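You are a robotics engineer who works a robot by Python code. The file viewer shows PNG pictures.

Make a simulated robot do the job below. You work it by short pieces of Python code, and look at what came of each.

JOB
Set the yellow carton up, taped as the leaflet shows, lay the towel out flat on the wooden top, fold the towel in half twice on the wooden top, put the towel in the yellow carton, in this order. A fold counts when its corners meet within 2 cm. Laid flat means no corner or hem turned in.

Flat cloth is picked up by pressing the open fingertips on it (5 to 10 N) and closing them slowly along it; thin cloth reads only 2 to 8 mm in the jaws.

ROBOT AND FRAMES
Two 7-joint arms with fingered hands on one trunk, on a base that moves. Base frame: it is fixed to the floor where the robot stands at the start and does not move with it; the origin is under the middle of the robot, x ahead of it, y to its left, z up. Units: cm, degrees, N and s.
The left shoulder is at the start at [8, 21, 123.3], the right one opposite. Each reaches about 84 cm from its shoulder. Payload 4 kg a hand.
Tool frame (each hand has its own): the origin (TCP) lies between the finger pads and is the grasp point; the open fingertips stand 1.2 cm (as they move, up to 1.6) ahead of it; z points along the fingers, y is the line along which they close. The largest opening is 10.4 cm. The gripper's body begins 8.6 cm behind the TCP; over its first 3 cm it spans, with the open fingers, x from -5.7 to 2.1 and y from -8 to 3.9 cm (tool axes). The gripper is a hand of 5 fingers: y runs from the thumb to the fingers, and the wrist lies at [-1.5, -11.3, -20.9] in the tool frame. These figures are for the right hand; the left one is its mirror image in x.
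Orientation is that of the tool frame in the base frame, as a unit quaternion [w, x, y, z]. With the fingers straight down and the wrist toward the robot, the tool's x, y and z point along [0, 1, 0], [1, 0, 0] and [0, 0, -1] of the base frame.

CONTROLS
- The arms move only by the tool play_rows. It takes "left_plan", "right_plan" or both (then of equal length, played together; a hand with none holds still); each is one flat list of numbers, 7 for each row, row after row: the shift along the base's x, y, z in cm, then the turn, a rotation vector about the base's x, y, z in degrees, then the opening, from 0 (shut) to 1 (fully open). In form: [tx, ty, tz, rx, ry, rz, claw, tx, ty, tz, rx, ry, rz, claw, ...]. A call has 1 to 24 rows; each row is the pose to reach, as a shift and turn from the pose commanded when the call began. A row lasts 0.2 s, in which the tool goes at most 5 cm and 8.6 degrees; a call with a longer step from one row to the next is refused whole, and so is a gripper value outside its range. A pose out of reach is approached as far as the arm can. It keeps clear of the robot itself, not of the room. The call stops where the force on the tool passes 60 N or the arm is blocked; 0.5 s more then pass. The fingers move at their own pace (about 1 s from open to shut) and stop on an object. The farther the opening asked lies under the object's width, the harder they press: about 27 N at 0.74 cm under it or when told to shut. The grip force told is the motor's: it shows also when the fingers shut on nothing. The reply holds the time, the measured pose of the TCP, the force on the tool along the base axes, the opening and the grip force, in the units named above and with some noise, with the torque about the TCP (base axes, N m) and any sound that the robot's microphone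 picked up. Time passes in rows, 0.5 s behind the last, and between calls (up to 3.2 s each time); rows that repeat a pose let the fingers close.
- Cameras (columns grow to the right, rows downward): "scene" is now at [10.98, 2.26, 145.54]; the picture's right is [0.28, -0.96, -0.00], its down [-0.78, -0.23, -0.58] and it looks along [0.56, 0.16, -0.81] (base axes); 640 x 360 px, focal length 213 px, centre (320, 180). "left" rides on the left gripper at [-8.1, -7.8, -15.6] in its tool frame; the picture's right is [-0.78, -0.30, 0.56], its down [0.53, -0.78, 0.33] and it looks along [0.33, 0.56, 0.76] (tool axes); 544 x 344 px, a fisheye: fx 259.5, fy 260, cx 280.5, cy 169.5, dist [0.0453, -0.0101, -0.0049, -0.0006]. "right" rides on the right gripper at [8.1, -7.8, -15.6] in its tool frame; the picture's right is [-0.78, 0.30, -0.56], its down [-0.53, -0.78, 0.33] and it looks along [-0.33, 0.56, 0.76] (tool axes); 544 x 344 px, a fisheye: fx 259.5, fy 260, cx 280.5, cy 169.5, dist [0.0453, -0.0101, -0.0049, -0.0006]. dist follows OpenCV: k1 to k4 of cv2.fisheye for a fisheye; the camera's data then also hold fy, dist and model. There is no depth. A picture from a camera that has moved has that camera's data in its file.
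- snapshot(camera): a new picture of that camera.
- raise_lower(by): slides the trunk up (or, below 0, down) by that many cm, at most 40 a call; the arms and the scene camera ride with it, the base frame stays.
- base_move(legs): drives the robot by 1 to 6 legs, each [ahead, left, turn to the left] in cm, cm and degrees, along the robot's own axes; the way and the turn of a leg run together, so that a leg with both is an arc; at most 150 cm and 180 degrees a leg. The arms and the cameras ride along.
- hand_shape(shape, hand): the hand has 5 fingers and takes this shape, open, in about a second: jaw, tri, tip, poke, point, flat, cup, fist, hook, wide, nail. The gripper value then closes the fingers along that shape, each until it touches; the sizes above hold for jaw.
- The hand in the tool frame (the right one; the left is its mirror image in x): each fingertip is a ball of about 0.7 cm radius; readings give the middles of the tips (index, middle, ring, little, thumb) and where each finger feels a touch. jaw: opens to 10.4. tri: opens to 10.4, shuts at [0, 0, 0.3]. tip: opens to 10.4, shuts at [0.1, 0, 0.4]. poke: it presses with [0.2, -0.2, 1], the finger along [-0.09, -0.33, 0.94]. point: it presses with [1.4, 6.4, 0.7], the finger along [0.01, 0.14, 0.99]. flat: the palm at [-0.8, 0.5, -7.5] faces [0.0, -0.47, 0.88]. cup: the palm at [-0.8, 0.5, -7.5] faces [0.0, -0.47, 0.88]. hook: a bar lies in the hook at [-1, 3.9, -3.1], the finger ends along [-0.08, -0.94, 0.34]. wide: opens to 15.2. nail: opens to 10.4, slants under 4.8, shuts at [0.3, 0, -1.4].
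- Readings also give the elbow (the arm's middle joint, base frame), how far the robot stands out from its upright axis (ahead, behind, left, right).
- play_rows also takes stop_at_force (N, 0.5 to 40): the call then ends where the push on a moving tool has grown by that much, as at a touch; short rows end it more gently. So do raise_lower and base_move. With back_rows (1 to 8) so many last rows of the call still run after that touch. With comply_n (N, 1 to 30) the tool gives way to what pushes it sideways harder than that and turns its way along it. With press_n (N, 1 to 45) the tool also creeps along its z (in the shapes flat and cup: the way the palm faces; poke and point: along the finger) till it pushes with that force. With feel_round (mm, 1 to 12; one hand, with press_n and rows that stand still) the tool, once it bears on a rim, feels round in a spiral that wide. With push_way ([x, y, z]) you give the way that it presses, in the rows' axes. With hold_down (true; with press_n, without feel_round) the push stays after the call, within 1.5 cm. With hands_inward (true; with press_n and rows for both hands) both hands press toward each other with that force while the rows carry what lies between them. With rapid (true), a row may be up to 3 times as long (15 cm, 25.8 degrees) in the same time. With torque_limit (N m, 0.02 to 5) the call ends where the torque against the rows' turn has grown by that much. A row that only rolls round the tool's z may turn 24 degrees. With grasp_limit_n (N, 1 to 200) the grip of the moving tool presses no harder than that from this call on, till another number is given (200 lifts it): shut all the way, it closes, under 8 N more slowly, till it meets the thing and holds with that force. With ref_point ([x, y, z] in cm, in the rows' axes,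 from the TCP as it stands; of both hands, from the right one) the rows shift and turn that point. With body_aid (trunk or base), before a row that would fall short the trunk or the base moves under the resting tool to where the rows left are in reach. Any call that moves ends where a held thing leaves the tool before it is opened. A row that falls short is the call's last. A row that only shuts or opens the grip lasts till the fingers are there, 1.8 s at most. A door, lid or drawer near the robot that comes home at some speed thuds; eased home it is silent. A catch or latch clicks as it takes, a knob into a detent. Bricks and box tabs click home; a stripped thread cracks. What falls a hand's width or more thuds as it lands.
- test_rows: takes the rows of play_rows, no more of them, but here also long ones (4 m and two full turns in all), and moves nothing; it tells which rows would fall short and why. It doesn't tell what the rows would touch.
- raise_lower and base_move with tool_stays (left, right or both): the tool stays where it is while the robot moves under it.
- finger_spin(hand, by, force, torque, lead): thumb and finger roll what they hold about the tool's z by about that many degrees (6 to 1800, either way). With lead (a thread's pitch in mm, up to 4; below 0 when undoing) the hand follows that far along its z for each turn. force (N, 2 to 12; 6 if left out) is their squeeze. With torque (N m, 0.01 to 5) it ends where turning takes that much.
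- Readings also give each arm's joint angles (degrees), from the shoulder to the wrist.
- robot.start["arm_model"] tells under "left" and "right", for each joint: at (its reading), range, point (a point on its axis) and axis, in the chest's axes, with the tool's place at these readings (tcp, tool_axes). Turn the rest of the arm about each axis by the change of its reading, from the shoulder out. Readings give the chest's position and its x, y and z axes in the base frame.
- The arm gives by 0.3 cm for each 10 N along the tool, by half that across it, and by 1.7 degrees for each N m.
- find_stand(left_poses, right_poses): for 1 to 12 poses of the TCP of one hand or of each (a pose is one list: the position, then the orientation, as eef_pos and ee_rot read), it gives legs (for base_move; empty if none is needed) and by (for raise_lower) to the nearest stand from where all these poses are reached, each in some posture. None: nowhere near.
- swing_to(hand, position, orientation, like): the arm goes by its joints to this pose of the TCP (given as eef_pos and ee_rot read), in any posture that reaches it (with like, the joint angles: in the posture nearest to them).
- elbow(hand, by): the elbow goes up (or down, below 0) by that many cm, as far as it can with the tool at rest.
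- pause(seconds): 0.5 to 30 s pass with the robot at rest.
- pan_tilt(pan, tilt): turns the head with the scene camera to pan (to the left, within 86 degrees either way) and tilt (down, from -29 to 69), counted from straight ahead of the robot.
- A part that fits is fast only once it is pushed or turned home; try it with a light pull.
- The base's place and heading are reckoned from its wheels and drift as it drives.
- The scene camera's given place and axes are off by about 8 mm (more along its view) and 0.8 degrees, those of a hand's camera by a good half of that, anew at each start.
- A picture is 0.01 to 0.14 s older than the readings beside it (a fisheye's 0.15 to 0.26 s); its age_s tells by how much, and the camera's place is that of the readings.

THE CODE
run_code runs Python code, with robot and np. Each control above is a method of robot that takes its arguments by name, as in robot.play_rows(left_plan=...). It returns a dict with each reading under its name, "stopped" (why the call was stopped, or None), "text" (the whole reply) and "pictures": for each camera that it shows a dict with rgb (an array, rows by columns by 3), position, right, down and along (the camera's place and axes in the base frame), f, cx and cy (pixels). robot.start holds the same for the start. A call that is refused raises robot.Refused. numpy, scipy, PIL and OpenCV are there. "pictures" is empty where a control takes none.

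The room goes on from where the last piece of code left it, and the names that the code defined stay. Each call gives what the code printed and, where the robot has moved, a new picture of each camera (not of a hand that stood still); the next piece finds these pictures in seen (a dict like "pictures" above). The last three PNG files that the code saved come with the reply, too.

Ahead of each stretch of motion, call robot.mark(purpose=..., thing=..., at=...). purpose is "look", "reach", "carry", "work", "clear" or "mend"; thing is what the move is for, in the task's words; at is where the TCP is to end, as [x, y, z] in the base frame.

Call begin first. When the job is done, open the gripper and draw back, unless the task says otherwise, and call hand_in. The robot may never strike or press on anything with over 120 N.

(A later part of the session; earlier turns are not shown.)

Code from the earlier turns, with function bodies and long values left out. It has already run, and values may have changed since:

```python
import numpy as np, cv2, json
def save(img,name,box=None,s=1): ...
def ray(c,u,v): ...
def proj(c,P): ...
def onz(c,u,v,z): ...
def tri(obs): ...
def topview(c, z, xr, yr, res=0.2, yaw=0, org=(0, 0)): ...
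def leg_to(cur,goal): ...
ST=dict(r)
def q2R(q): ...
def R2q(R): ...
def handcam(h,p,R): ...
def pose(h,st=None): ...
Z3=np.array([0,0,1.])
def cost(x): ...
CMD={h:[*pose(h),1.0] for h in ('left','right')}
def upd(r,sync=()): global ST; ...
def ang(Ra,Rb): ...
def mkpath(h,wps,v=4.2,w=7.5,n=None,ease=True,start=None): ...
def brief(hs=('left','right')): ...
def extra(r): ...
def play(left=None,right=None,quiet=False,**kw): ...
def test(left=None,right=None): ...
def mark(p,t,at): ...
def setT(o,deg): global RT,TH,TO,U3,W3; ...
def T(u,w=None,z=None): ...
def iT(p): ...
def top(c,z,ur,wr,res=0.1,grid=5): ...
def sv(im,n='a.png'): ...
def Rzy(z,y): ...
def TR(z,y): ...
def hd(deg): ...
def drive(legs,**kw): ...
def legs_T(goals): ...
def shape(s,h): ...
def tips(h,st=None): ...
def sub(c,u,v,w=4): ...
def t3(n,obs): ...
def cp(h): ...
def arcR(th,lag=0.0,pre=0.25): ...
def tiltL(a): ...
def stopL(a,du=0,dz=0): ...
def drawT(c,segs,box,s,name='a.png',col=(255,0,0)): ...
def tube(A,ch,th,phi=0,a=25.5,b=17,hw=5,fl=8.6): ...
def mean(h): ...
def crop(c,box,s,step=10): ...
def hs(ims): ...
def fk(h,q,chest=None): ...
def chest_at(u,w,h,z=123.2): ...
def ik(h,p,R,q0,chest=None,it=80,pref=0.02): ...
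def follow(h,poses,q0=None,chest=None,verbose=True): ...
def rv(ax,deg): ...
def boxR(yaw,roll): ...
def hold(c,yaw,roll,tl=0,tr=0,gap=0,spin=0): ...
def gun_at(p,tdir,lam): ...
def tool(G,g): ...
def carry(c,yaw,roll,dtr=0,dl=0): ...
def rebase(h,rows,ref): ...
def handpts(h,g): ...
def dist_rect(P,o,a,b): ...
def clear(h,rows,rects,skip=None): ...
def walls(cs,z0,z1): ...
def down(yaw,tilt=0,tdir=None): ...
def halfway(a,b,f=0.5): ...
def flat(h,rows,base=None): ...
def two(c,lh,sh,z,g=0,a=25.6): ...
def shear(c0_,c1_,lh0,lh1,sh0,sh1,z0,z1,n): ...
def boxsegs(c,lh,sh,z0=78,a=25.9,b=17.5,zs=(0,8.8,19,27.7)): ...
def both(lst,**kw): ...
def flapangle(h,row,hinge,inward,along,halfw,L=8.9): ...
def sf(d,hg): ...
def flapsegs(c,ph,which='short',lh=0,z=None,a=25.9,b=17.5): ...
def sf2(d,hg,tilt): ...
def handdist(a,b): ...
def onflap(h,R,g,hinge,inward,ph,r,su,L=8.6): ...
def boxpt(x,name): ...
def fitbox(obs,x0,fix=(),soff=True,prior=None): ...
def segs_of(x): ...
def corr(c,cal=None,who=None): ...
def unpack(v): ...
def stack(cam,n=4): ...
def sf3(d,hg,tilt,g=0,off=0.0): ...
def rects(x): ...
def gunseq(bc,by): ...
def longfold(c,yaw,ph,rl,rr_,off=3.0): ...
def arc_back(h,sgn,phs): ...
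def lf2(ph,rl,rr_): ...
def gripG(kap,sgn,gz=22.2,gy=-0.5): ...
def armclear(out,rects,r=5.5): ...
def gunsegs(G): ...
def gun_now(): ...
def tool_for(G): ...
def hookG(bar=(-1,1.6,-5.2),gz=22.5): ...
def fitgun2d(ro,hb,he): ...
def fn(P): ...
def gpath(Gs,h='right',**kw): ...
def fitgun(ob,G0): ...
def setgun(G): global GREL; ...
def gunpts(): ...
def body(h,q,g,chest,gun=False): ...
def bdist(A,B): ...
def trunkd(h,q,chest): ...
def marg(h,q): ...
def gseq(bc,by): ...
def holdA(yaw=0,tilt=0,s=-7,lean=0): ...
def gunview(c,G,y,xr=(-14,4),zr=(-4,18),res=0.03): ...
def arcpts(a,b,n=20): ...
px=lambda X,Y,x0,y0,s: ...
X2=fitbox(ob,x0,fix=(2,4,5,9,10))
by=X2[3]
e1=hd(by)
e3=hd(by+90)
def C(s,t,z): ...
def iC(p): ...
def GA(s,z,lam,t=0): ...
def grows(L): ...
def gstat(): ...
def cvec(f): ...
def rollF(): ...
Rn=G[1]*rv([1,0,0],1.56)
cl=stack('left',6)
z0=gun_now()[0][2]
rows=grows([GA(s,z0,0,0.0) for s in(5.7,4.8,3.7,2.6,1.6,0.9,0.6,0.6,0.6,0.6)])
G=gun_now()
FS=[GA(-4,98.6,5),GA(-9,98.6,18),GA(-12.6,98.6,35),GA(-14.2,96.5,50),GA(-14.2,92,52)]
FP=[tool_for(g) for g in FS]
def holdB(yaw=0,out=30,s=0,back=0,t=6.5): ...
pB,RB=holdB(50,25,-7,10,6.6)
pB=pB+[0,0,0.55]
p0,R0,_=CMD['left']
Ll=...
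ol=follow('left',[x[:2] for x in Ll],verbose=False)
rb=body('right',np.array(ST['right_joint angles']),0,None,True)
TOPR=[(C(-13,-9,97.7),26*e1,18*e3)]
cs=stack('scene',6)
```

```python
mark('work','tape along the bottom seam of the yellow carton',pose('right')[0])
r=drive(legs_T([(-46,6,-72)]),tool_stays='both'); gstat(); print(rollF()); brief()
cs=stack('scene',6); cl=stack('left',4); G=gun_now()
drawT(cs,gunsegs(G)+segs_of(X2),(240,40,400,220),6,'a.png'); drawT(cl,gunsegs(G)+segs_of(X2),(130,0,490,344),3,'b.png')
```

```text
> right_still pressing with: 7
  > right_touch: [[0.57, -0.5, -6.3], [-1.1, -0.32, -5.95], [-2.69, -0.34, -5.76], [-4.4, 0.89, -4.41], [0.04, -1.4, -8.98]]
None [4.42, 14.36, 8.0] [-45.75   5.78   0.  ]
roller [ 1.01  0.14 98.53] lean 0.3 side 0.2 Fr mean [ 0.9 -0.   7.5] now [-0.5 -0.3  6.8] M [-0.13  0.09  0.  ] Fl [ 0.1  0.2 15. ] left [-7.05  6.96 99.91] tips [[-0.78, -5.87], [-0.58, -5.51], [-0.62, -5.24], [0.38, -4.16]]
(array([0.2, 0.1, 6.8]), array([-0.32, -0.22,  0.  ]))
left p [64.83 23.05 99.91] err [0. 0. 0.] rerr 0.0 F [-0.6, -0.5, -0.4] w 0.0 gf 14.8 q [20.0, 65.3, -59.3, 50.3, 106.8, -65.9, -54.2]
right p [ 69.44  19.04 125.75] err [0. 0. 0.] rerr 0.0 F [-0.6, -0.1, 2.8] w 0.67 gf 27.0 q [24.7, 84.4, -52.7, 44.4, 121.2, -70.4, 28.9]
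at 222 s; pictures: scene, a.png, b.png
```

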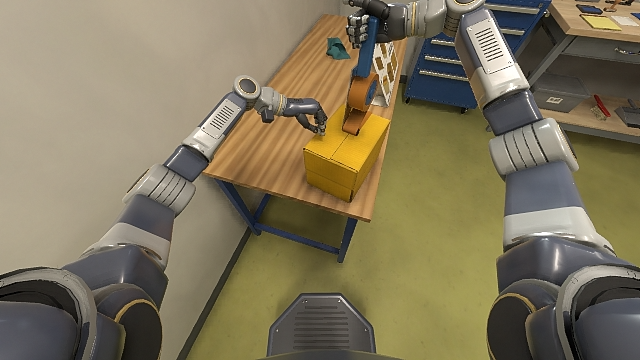

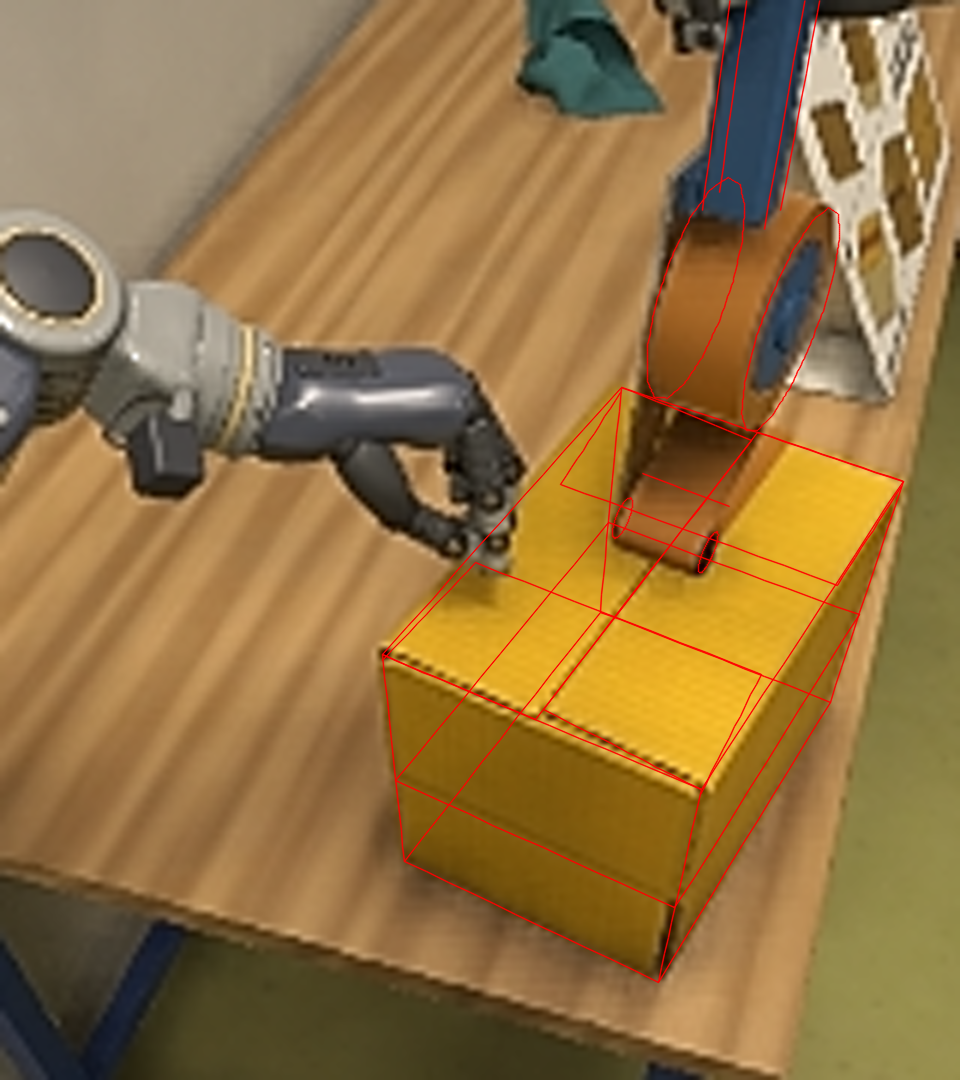

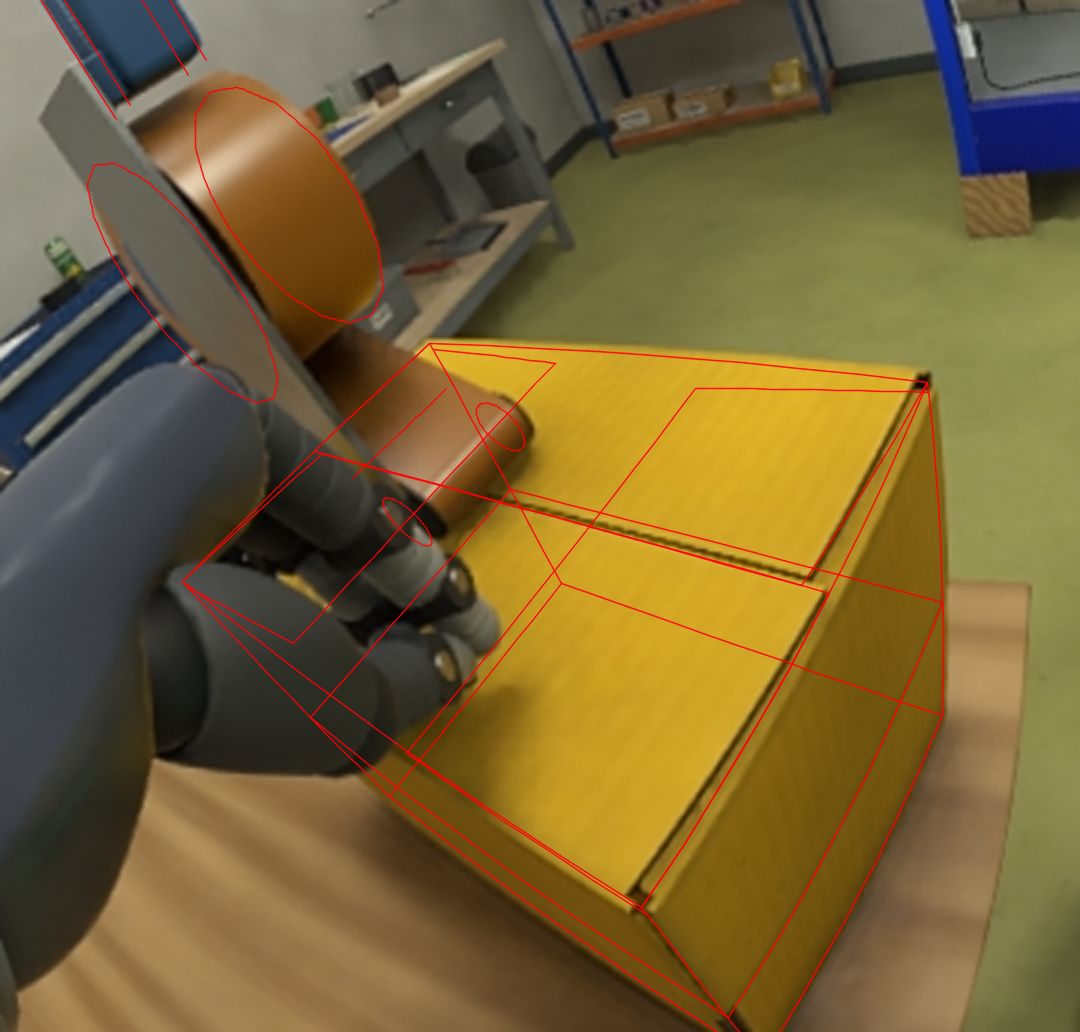

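```python
G=gun_now(); setgun((G[0]+np.array([0,0,0.3]),G[1]))
mark('work','yellow carton, held down',pB)
pL=T(C(-7.05,6.5,99.0))
r=play([(pL+[0,0,0.4],CMD['left'][1],0)]+[(pL,CMD['left'][1],0)]*4,None,press_n=13,hold_down=True,push_way=[0,0,-1],quiet=True); gstat()
CMD['right'][0],CMD['right'][1]=pose('right'); z0=gun_now()[0][2]
ss=np.array([0.5,-0.5,-1.7,-2.9,-4.1,-5.3,-6.5,-7.7,-8.8,-9.9,-10.8,-11.5,-11.9,-11.9,-11.9]); lam=np.interp(-ss,[-1,3,8,11.9],[0,4,18,36])
rows=grows([GA(s,z0,l,np.interp(s,[-12,1],[-0.15,0.05])) for s,l in zip(ss,lam)])
o=follow('right',[x[:2] for x in rows],verbose=False); lb=body('left',np.array(ST['left_joint angles']),0,None)
print([round(bdist(body('right',x[0],0,None,True),lb),1) for x in o]); 
t=test(None,rows)
if 'every row' in t['text']:
    mark('work','tape along the bottom seam of the yellow carton',rows[-1][0])
    r=play(None,rows,press_n=5,push_way=[0,0,-1]); gstat(); print(rollF())
cs=stack('scene',6); cl=stack('left',4); G=gun_now()
drawT(cs,gunsegs(G),(280,60,410,220),6,'a.png'); drawT(cl,gunsegs(G),(200,0,490,344),3,'b.png')
```

```text
> left_mean force: [-0.13, 0.0, 14.08]
  > left_still pressing with: 13
  > left_touch: [-, -, [3.09, 0.12, 0.66], -, -]
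  > right_mean force: [0.46, -0.45, 1.71]
  > right_still pressing with: 7
  > right_touch: [[0.61, -0.51, -6.35], [-1.17, -0.29, -5.9], [-2.63, -0.31, -5.68], [-4.49, 0.87, -4.41], [-0.05, -1.39, -9.04]]
  > left joints allow a turn about the tool's z of: [30.0, -170.0]
roller [ 1.01  0.19 98.8 ] lean 0.4 side 0.1 Fr mean [ 0.6 -0.2  5.8] now [ 0.9 -0.3  7.4] M [-0.15 -0.    0.03] Fl [-0.1 -0.1 14.1] left [-6.83  6.5  98.73] tips [[-0.78, -5.87], [-0.58, -5.51], [-0.62, -5.24], [0.38, -4.16]]
[np.float64(5.7), np.float64(5.1), np.float64(4.3), np.float64(3.4), np.float64(2.6), np.float64(2.0), np.float64(1.6), np.float64(1.8), np.float64(2.2), np.float64(2.8), np.float64(3.4), np.float64(4.0), np.float64(4.3), np.float64(4.3), np.float64(4.3)]
every row is in reach
right fingertips at the last pose, as now bent (base frame): [[43.9, 25.8, 123.3], [44.8, 25.3, 121.8], [45.5, 24.6, 120.5], [46.9, 25.2, 118.7], [47.3, 31.3, 126.1]]
  > left_mean force: [-0.97, -0.68, 12.87]
  > left_still pressing with: 13
  > left_touch: [-, -, [3.01, 0.15, 0.74], -, -]
  > right_mean force: [-0.33, -0.14, -3.83]
  > right_touch: [[0.57, -0.53, -6.31], [-1.08, -0.36, -6.0], [-2.69, -0.4, -5.63], [-4.49, 0.92, -4.44], [-0.05, -1.41, -8.86]]
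  > right joints allow a turn about the tool's z of: [140.0, -20.0]
  > heard: rip
right p [ 43.38  30.37 120.2 ] err [0. 0. 0.] rerr 0.0 F [-0.4, 0.4, -2.1] w 0.64 gf 26.9 q [32.6, 82.6, -70.4, 116.3, 64.7, -47.0, 80.5]
roller [-12.42   0.14  99.29] lean 35.0 side -0.5 Fr mean [-0.2 -0.3  0.2] now [-0.5  0.2  1.9] M [0.14 0.37 0.01] Fl [-0.6 -1.  12.9] left [-6.83  6.51 98.73] tips [[-0.78, -5.87], [-0.58, -5.51], [-0.62, -5.24], [0.35, -4.2]]
(array([-0.5,  0.2,  2. ]), array([-0.04, -0.25,  0.01]))
at 229 s; pictures: scene, right, left, a.png, b.png
```

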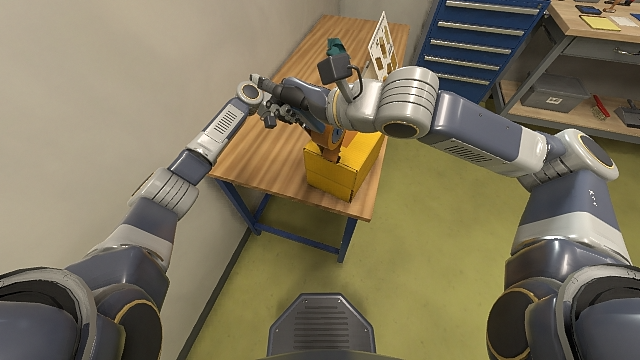

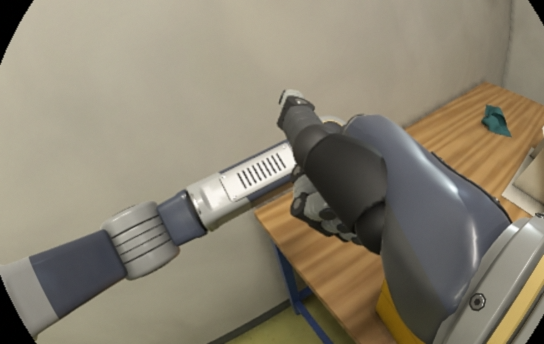

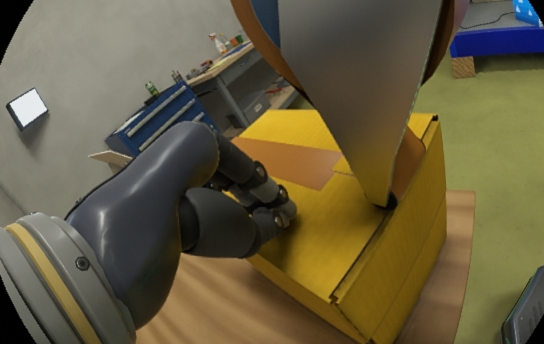

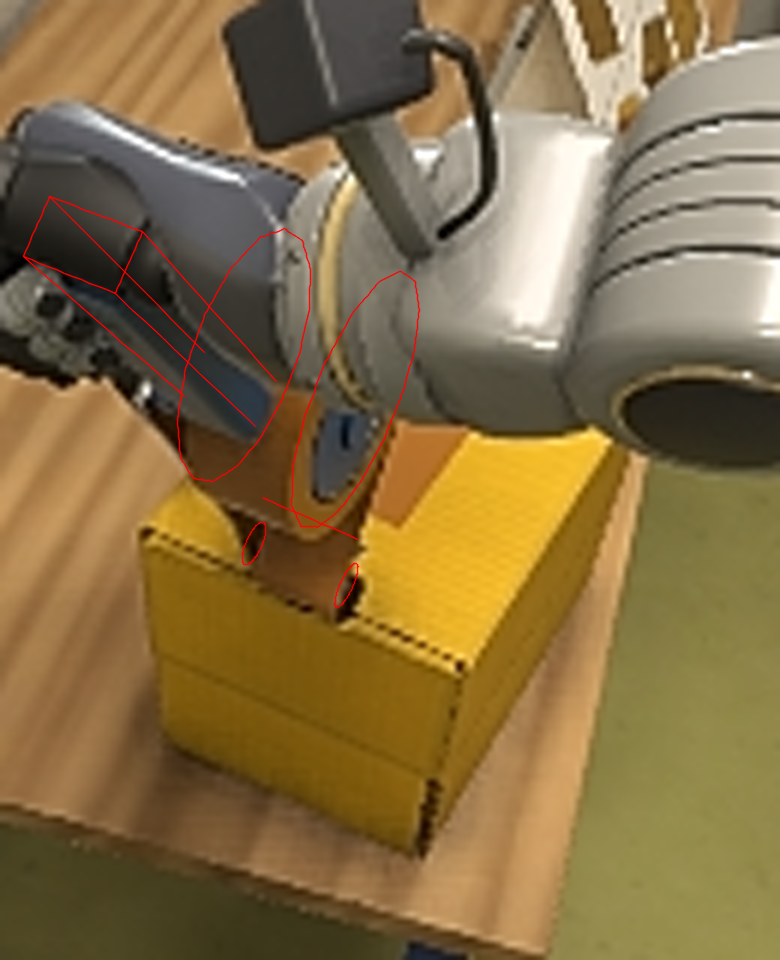

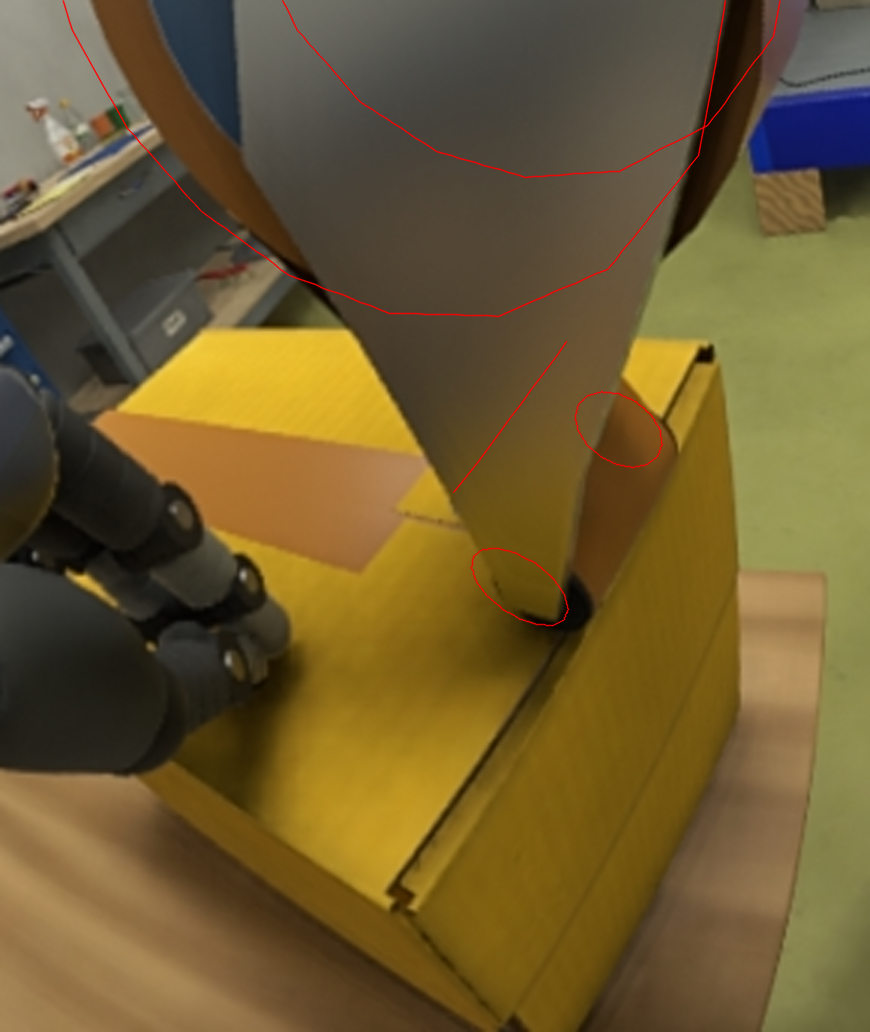

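```python
for uv in((360,572),(403,520),(397,511),(428,463),(105,412),(556,640),(398,890),(700,348)):
    print(uv,iC(iT(onz(cl,*px(*uv,200,0,3),97.7))).round(2))
print('cam',iC(iT(np.array(cl['position']))))
print([iC(iT(t)).round(1) for t in tips('left')])
lb=body('left',np.array(ST['left_joint angles']),0,None); print(np.array([[*iC(iT(x[:3])),x[3]] for x in lb]).round(1)[[0,1,2,3,4,5,6,7,8,9,20,21,22,23,24,25,26,27,28]])
sv(crop(cl,(220,100,450,260),8),'a.png')
```

```text
(360, 572) [-6.97  2.55 97.7 ]
(403, 520) [-6.98  0.52 97.7 ]
(397, 511) [-6.57  0.27 97.7 ]
(428, 463) [-6.31 -1.75 97.7 ]
(105, 412) [13.24 -1.65 97.7 ]
(556, 640) [-12.98   2.69  97.7 ]
(398, 890) [-13.26   8.97  97.7 ]
(700, 348) [-12.41  -8.36  97.7 ]
cam [-20.42  10.9  111.21]
[array([-6.9,  5.6, 98.7]), array([-5.8,  7.1, 98.3]), array([-4.9,  8.3, 98.3]), array([-3.9,  9.7, 99.1]), array([-6.8,  6.6, 98.7])]
[[ -6.9   5.3  98.9   0.8]
 [ -6.1   5.3 101.4   0.8]
 [ -5.6   5.6 103.9   0.9]
 [ -6.    6.6 105.9   1. ]
 [ -6.6   7.7 108.    1.3]
 [ -5.8   6.5  98.6   0.8]
 [ -5.    6.6 101.1   0.8]
 [ -4.5   6.9 103.5   0.9]
 [ -4.9   7.8 105.6   1. ]
 [ -5.5   9.  107.6   1.3]
 [ -7.6   6.6  98.2   0.8]
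 [ -8.9   8.   99.9   0.9]
 [-10.2   9.4 101.8   1.1]
 [-11.3  11.2 103.8   1.5]
 [-12.6  13.1 105.8   2. ]
 [ -9.1  12.9 107.7   4. ]
 [-14.2  17.7 110.    4. ]
 [-18.2  22.1 112.7   5.5]
 [-20.9  10.9 111.4   2.8]]
at 229 s; pictures: a.png
```

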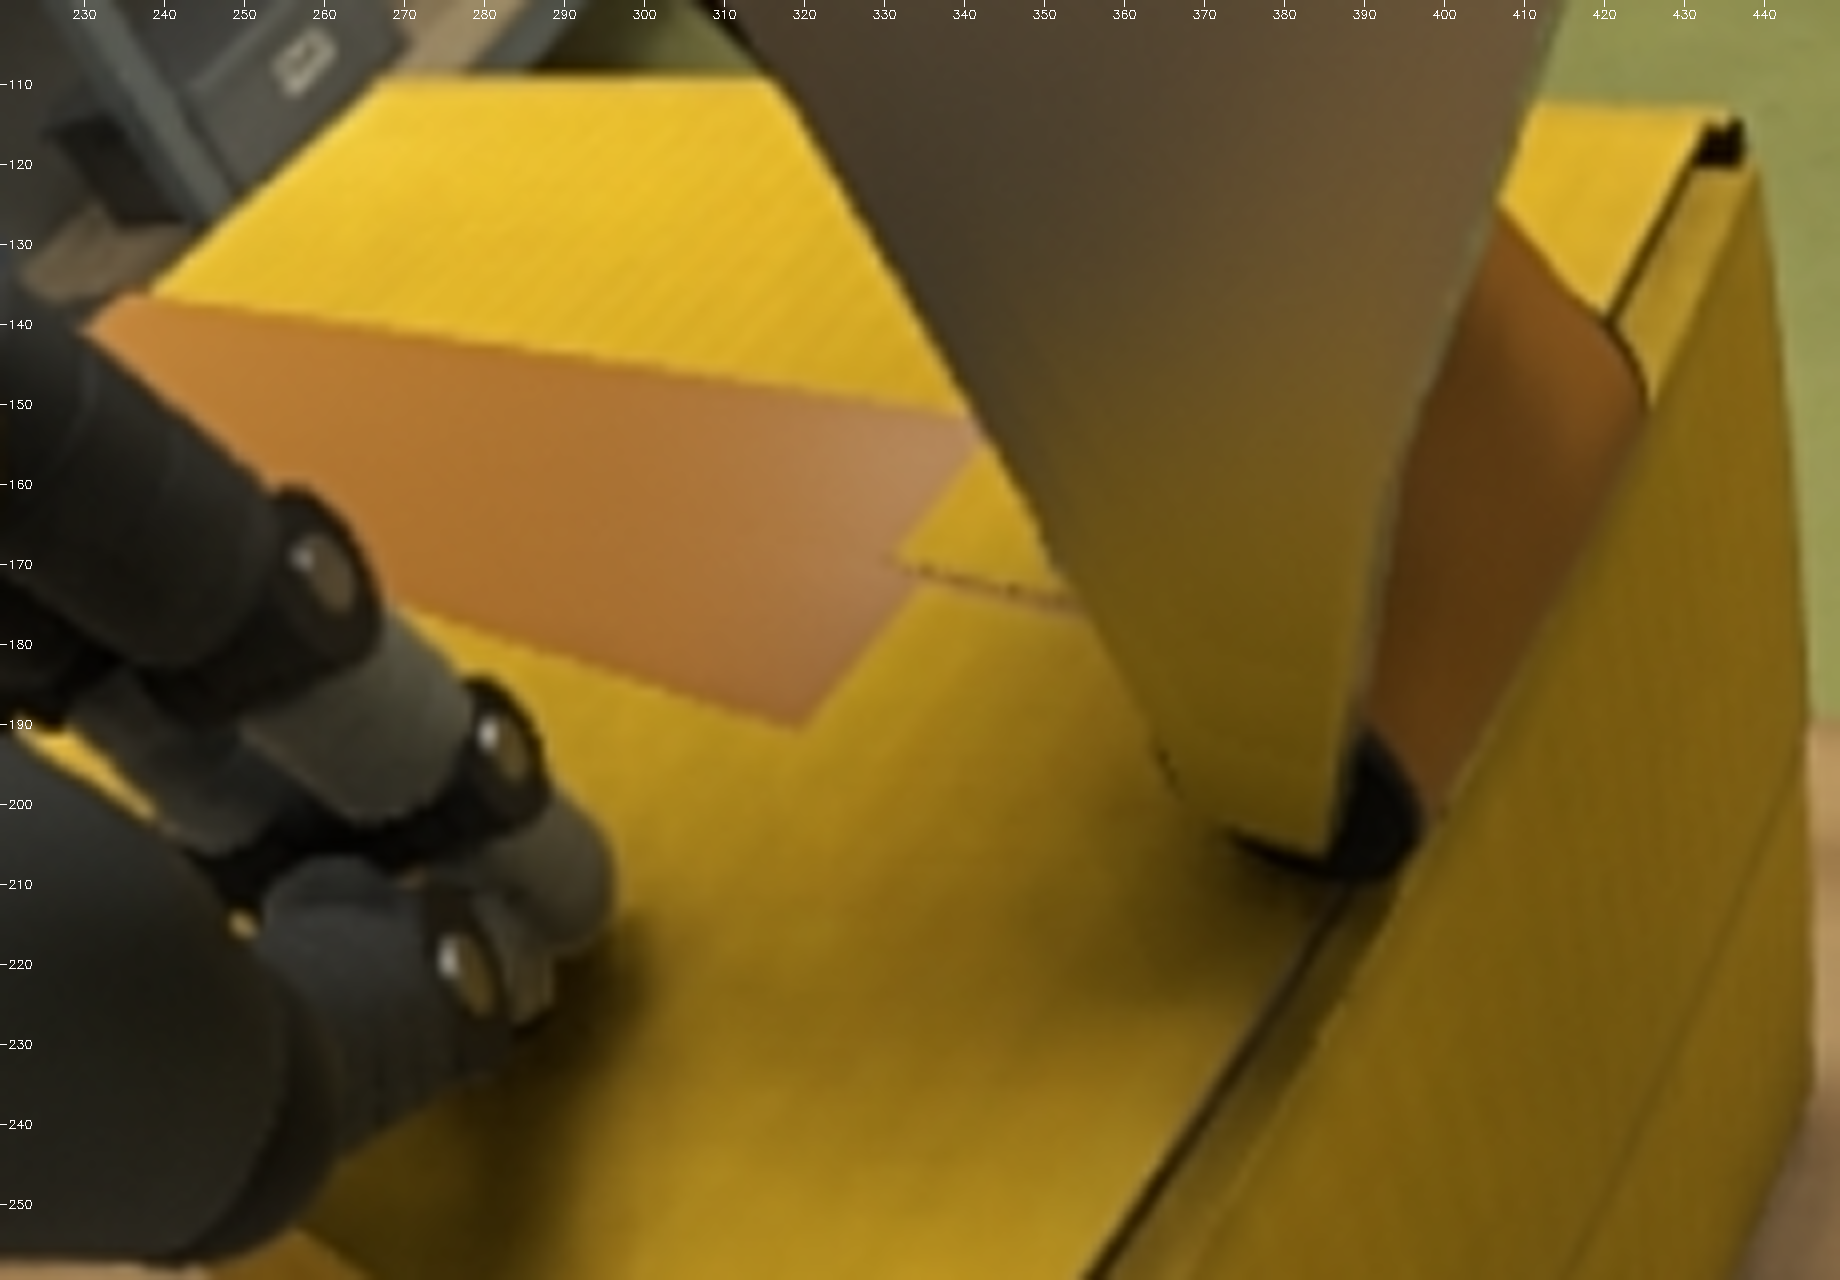

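```python
CMD['right'][0],CMD['right'][1]=pose('right'); G=gun_now(); g0=iC(G[0])
def shiftrows(ds): 
    p,R,g=CMD['right']; return [(p+RT.apply(a*e1+b*e3+c*Z3),R,0) for a,b,c in ds]
rows=shiftrows([(a,-0.15*min(a,1),0) for a in(0,0,0.4,1.1,1.9,2.7,3.5,4.3,5.1,5.8,6.3,6.3,6.3)])
mark('mend','tape along the bottom seam of the yellow carton',rows[-1][0])
r=play(None,rows,press_n=5,push_way=[0,0,-1]); gstat(); print(rollF())
cs=stack('scene',6); cl=stack('left',4); G=gun_now()
drawT(cs,gunsegs(G),(280,60,410,220),6,'a.png'); drawT(cl,gunsegs(G),(200,50,490,300),5,'b.png')
```

```text
> left_mean force: [-0.45, -0.29, 12.97]
  > left_still pressing with: 13
  > left_touch: [-, -, [3.11, 0.03, 0.71], -, -]
  > right_mean force: [-0.17, 0.04, 0.04]
  > right_touch: [[0.73, -0.58, -6.11], [-1.11, -0.41, -5.91], [-2.66, -0.36, -5.63], [-4.75, 2.3, -6.04], [0.04, -1.41, -8.99]]
  > right joints allow a turn about the tool's z of: [160.0, -190.0]
  > heard: snap, rip, rip
right p [ 49.14  27.51 119.67] err [0. 0. 0.] rerr 0.0 F [0.6, 0.0, 0.5] w 0.62 gf 18.4 q [37.4, 80.6, -69.8, 107.9, 77.7, -44.3, 61.4]
roller [-5.67 -0.26 99.06] lean 36.0 side -0.2 Fr mean [-0.2 -0.   4.1] now [0.5 0.2 4.6] M [ 0.03 -0.09  0.04] Fl [-0.3 -0.4 13. ] left [-6.83  6.52 98.73] tips [[-0.78, -5.87], [-0.69, -5.52], [-0.68, -5.26], [0.35, -4.2]]
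(array([-0. ,  0.2,  4.1]), array([-0.16, -0.71,  0.04]))
at 234 s; pictures: scene, right, a.png, b.png
```

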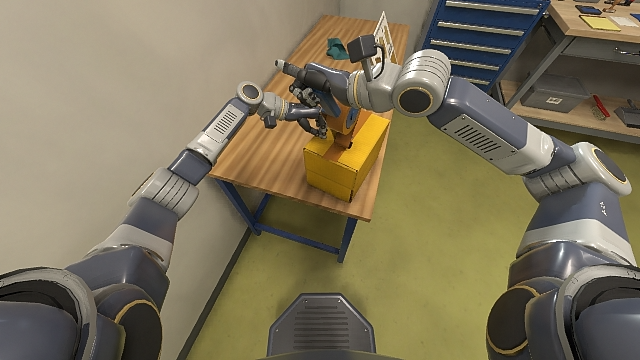

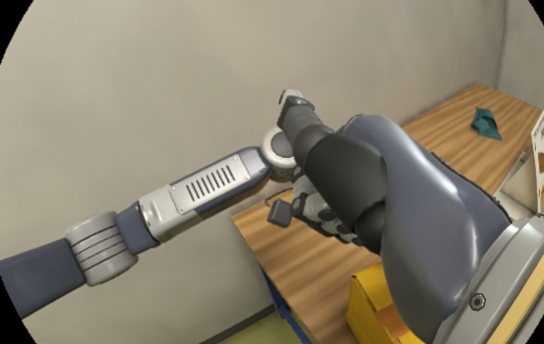

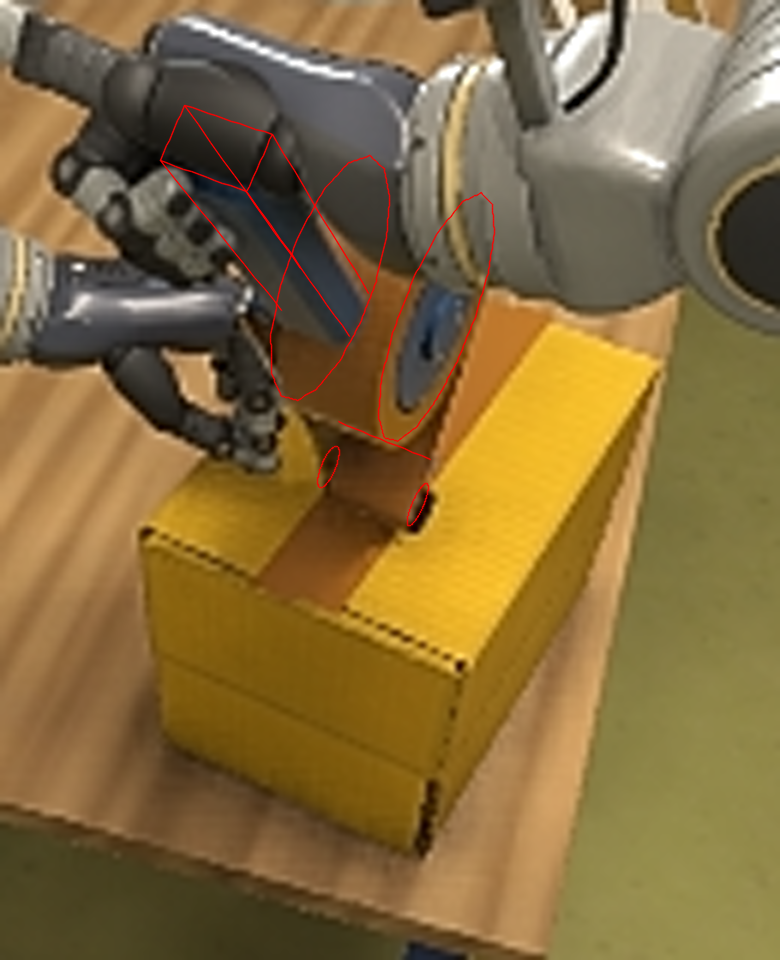

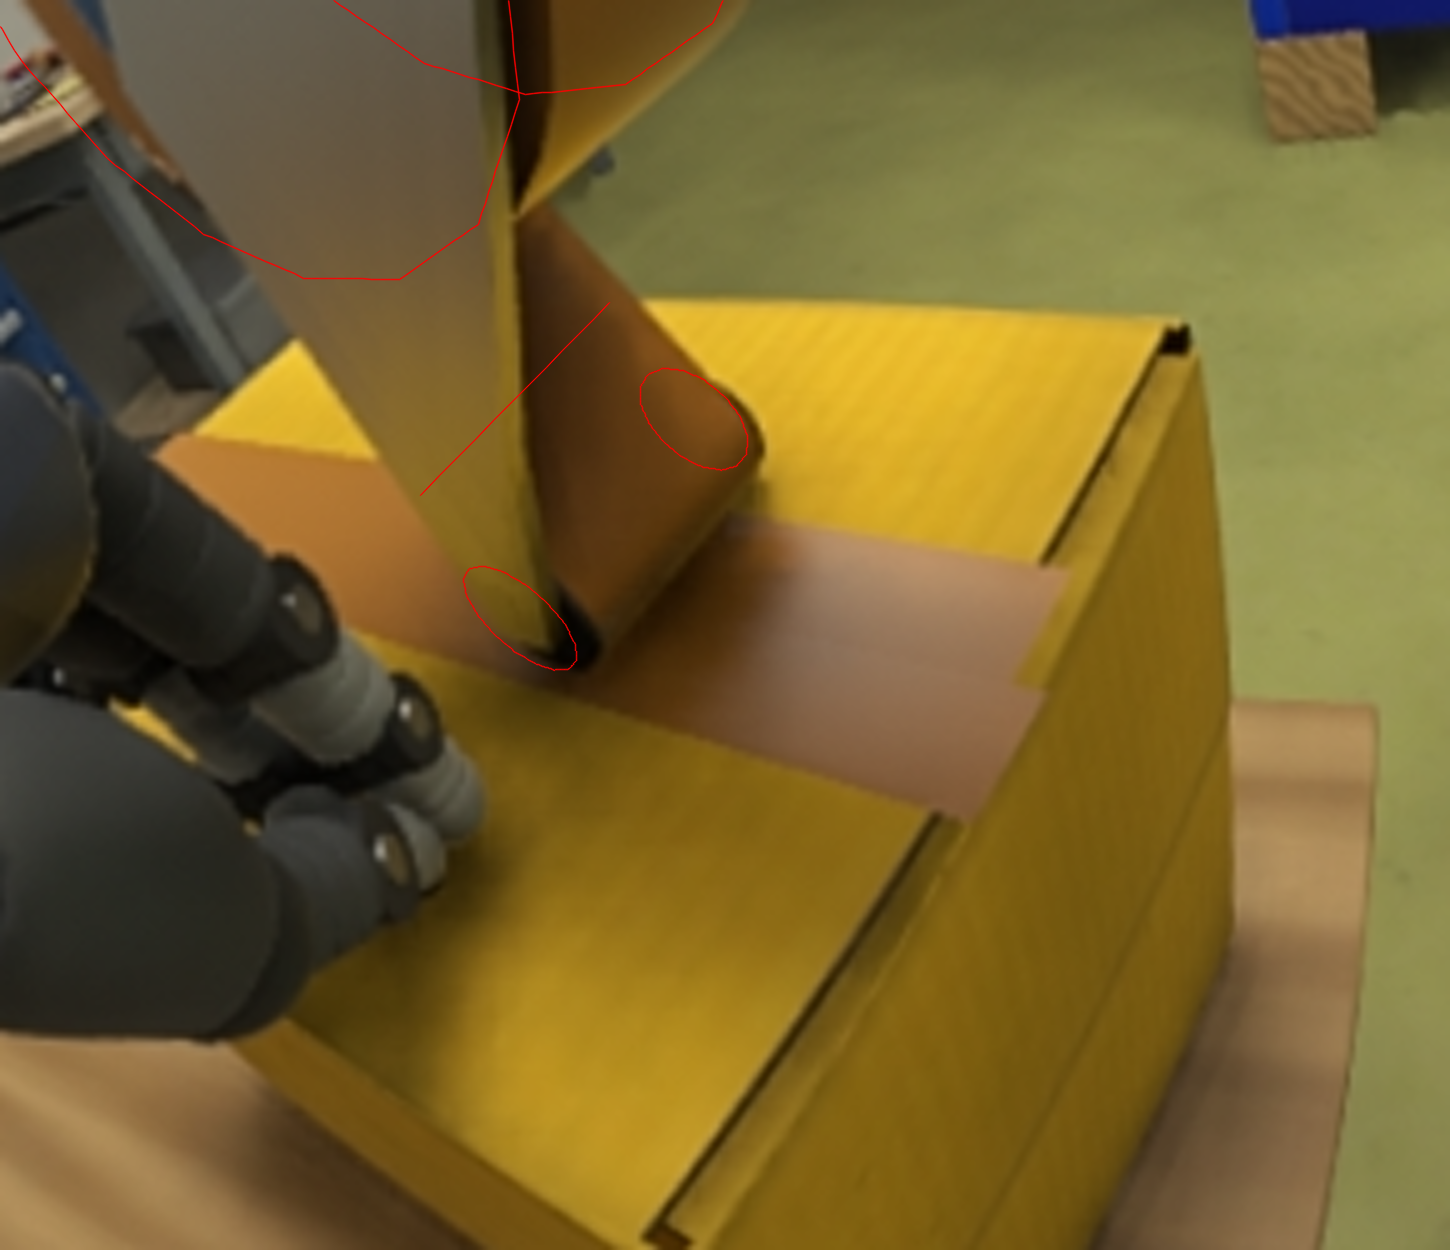

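```python
G=gun_now(); piv=G[0]+G[1].apply([0,0,22]); Rn=G[1]*rv([0,1,0],-1.04)*rv([1,0,0],0.9); setgun((piv-Rn.apply([0,0,22]),Rn)); print(iC(G[0]),iC(gun_now()[0]))
for uv in((1045,690),(1195,355),(720,1225)): print(iC(iT(onz(cl,*px(*uv,200,50,5),97.1))).round(2))
CMD['right'][0],CMD['right'][1]=pose('right'); g0=iC(gun_now()[0])
f=np.array([0.04,0.12,0.22,0.32,0.42,0.52,0.62,0.72,0.82,0.91,0.97,1,1,1,1,1])
rows=grows([GA(g0[0]+(-11.4-g0[0])*x,g0[2],37+(55-37)*x,g0[1]+(0.1-g0[1])*x) for x in f])
fin=grows([GA(-14.3,97,55,0.1),GA(-14.3,91.5,55,0.1)])
o=follow('right',[x[:2] for x in rows+fin],verbose=False); lb=body('left',np.array(ST['left_joint angles']),0,None)
print([float(round(bdist(body('right',x[0],0,None,True),lb),1)) for x in o]); 
t=test(None,rows+fin)
if 'every row' in t['text']:
    mark('work','tape along the bottom seam of the yellow carton',rows[-1][0])
    r=play(None,rows,press_n=4,push_way=[0,0,-1]); gstat(); print(rollF())
cs=stack('scene',6); cl=stack('left',4); G=gun_now()
drawT(cs,gunsegs(G),(280,60,410,220),6,'a.png'); drawT(cl,gunsegs(G),(200,50,490,300),5,'b.png')
```

```text
[-5.67 -0.26 99.06] [-5.99 -0.61 98.84]
[-13.24  -0.28  97.1 ]
[-12.83  -8.52  97.1 ]
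[-13.48   8.44  97.1 ]
[2.3, 2.3, 2.2, 2.2, 2.3, 2.4, 2.6, 2.9, 3.2, 3.5, 3.7, 3.8, 3.8, 3.8, 3.8, 3.8, 5.2, 5.3]
every row is in reach
right fingertips at the last pose, as now bent (base frame): [[35.1, 29.8, 109.7], [36.4, 29.2, 108.7], [37.4, 28.4, 107.7], [39.4, 28.6, 106.4], [37.6, 35.9, 112.6]]
  > left_mean force: [-0.13, -0.64, 12.48]
  > left_still pressing with: 13
  > left_touch: [-, -, [3.11, 0.11, 0.77], -, -]
  > right_mean force: [-0.3, -0.21, 1.7]
  > right_touch: [[0.76, -0.62, -6.21], [-0.97, -0.49, -6.0], [-2.68, -0.48, -5.8], [-4.77, 2.36, -6.34], [0.04, -1.37, -9.08]]
  > right joints allow a turn about the tool's z of: [100.0, -70.0]
  > heard: rip, rip, rip
right p [ 38.77  32.55 111.73] err [0. 0. 0.] rerr 0.0 F [-0.8, 0.1, 2.2] w 0.55 gf 26.9 q [21.6, 70.4, -83.1, 125.7, 24.6, -60.2, 84.9]
roller [-11.22  -0.05  98.31] lean 55.7 side 0.2 Fr mean [-0.2 -0.3  5.8] now [-0.8 -0.2  6.2] M [-0.14 -0.83 -0.02] Fl [ 0.1 -0.6 12.5] left [-6.85  6.52 98.73] tips [[-0.94, -5.9], [-0.81, -5.62], [-0.74, -5.51], [0.24, -4.43]]
(array([-0.4,  0. ,  6.8]), array([-0.33, -1.54, -0.02]))
at 242 s; pictures: scene, right, a.png, b.png
```

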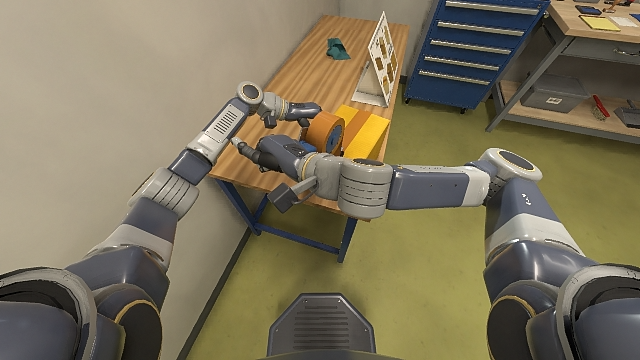

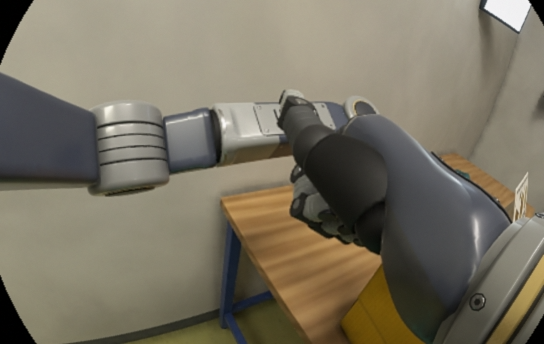

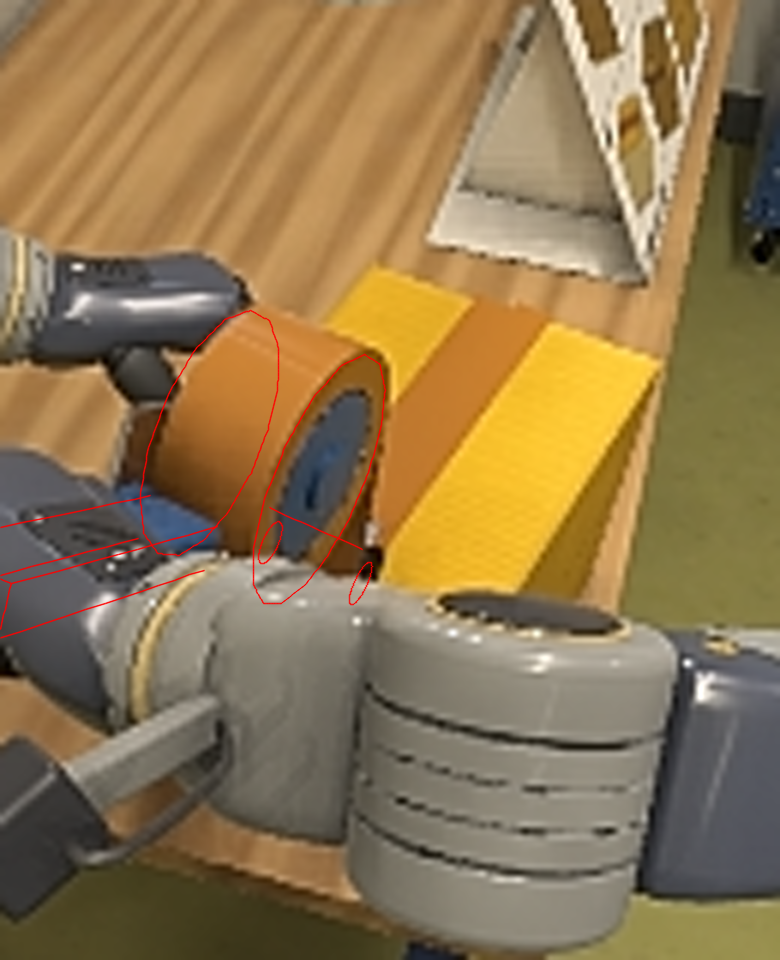

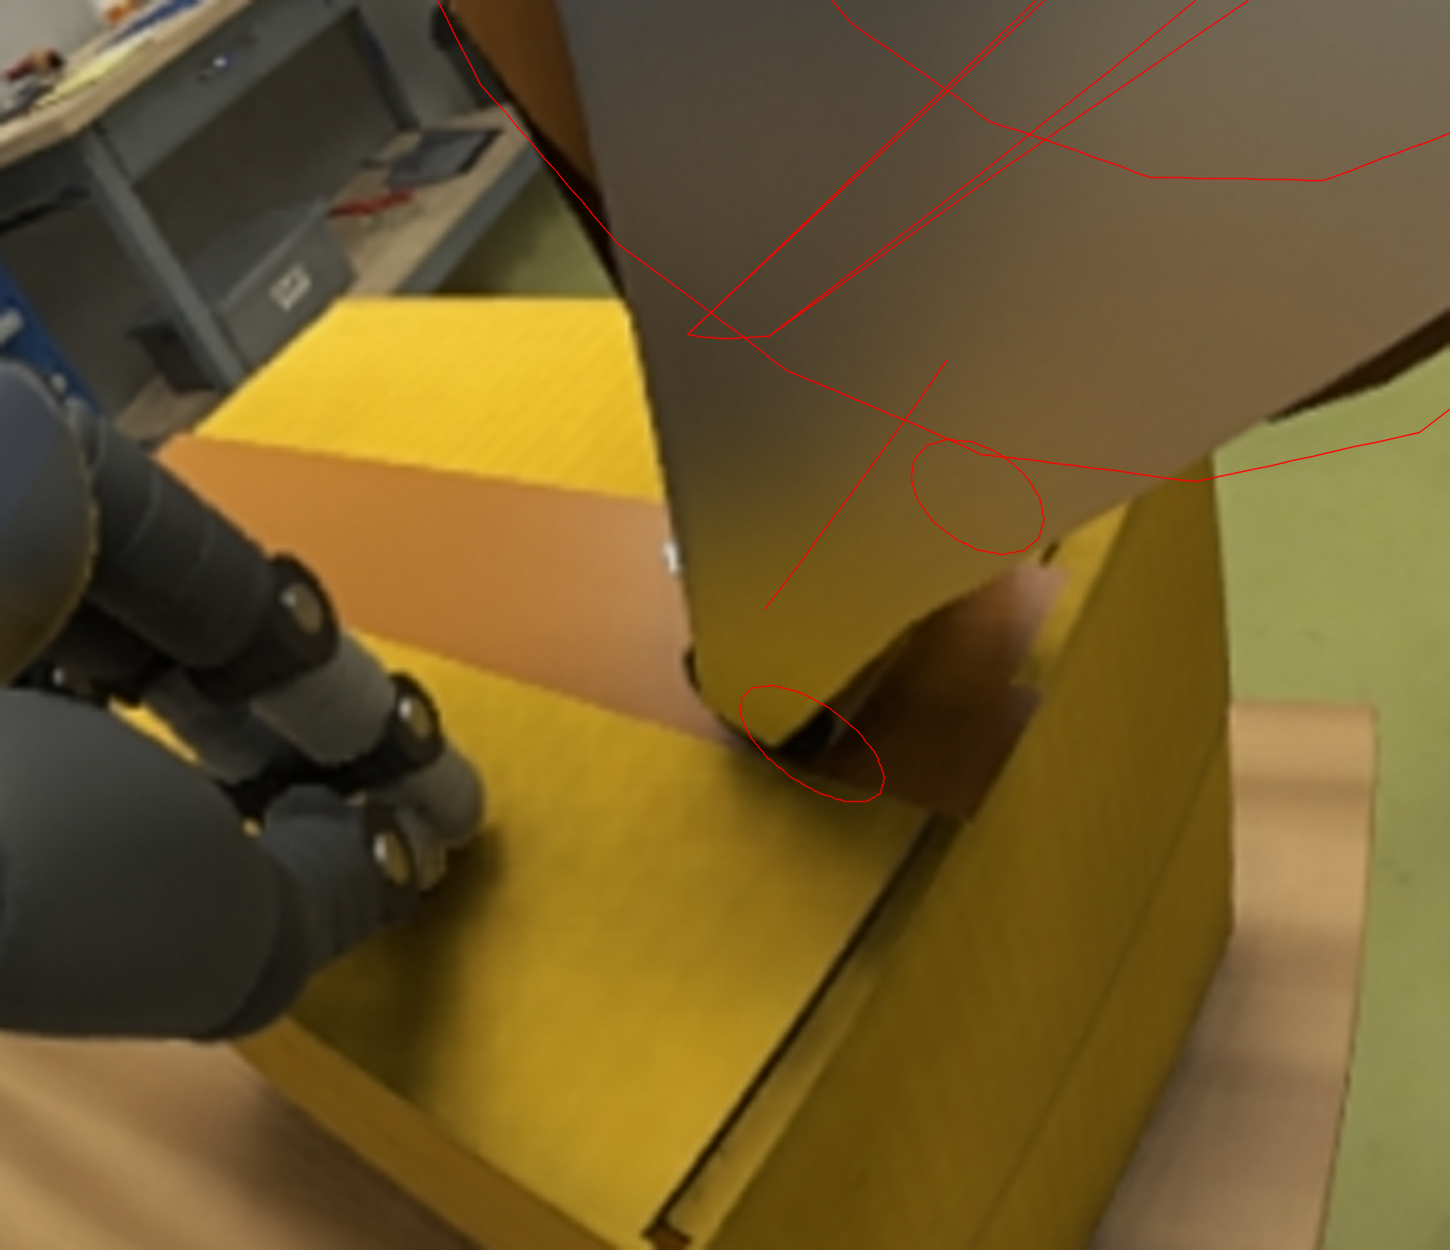

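```python
CMD['right'][0],CMD['right'][1]=pose('right')
way=RT.apply(np.sin(np.radians(55))*e1-np.cos(np.radians(55))*Z3)
ds=[(-0.35,0.15),(-0.9,0.38),(-1.5,0.62),(-2.05,0.85),(-2.35,1.05),(-2.5,1.1),(-2.4,0.95),(-2.25,0.7),(-2.15,0.3),(-2.1,-0.1),(-2.1,-0.4),(-2.1,-0.4),(-2.1,-0.4),(-2.1,-0.4)]
rows=shiftrows([(a,0.1,c) for a,c in ds])
mark('work','tape over the near edge of the yellow carton',rows[-1][0])
r=play(None,rows,press_n=2.8,push_way=[float(x) for x in way]); gstat(); print(rollF())
cs=stack('scene',6); cl=stack('left',4); G=gun_now()
drawT(cs,gunsegs(G),(280,60,410,220),6,'a.png'); drawT(cl,gunsegs(G),(250,80,520,344),5,'b.png')
```

```text
> left_mean force: [0.02, -0.82, 12.79]
  > left_still pressing with: 13
  > left_touch: [-, -, [3.12, 0.25, 0.69], -, -]
  > right_mean force: [-0.37, 0.68, 3.87]
  > right_touch: [[0.53, -0.69, -6.14], [-1.0, -0.54, -6.0], [-2.66, -0.53, -5.84], [-4.7, 2.27, -6.3], [0.0, -1.39, -9.01]]
  > right joints allow a turn about the tool's z of: [100.0, -100.0]
  > heard: rip
right p [ 37.26  33.34 111.18] err [0. 0. 0.] rerr 0.0 F [-0.5, 0.1, 3.1] w 0.54 gf 26.9 q [18.1, 68.7, -84.0, 126.4, 20.6, -63.8, 86.3]
roller [-12.73  -0.01  98.13] lean 56.5 side 0.4 Fr mean [-0.6  0.5  7.9] now [-0.5 -0.1  7.2] M [-0.22 -1.11  0.  ] Fl [ 0.4 -0.7 12.8] left [-6.85  6.53 98.73] tips [[-0.94, -5.9], [-0.81, -5.62], [-0.74, -5.51], [0.24, -4.43]]
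(array([-0.1, -0. ,  7.8]), array([-0.42, -1.82,  0.  ]))
at 247 s; pictures: scene, right, a.png, b.png
```

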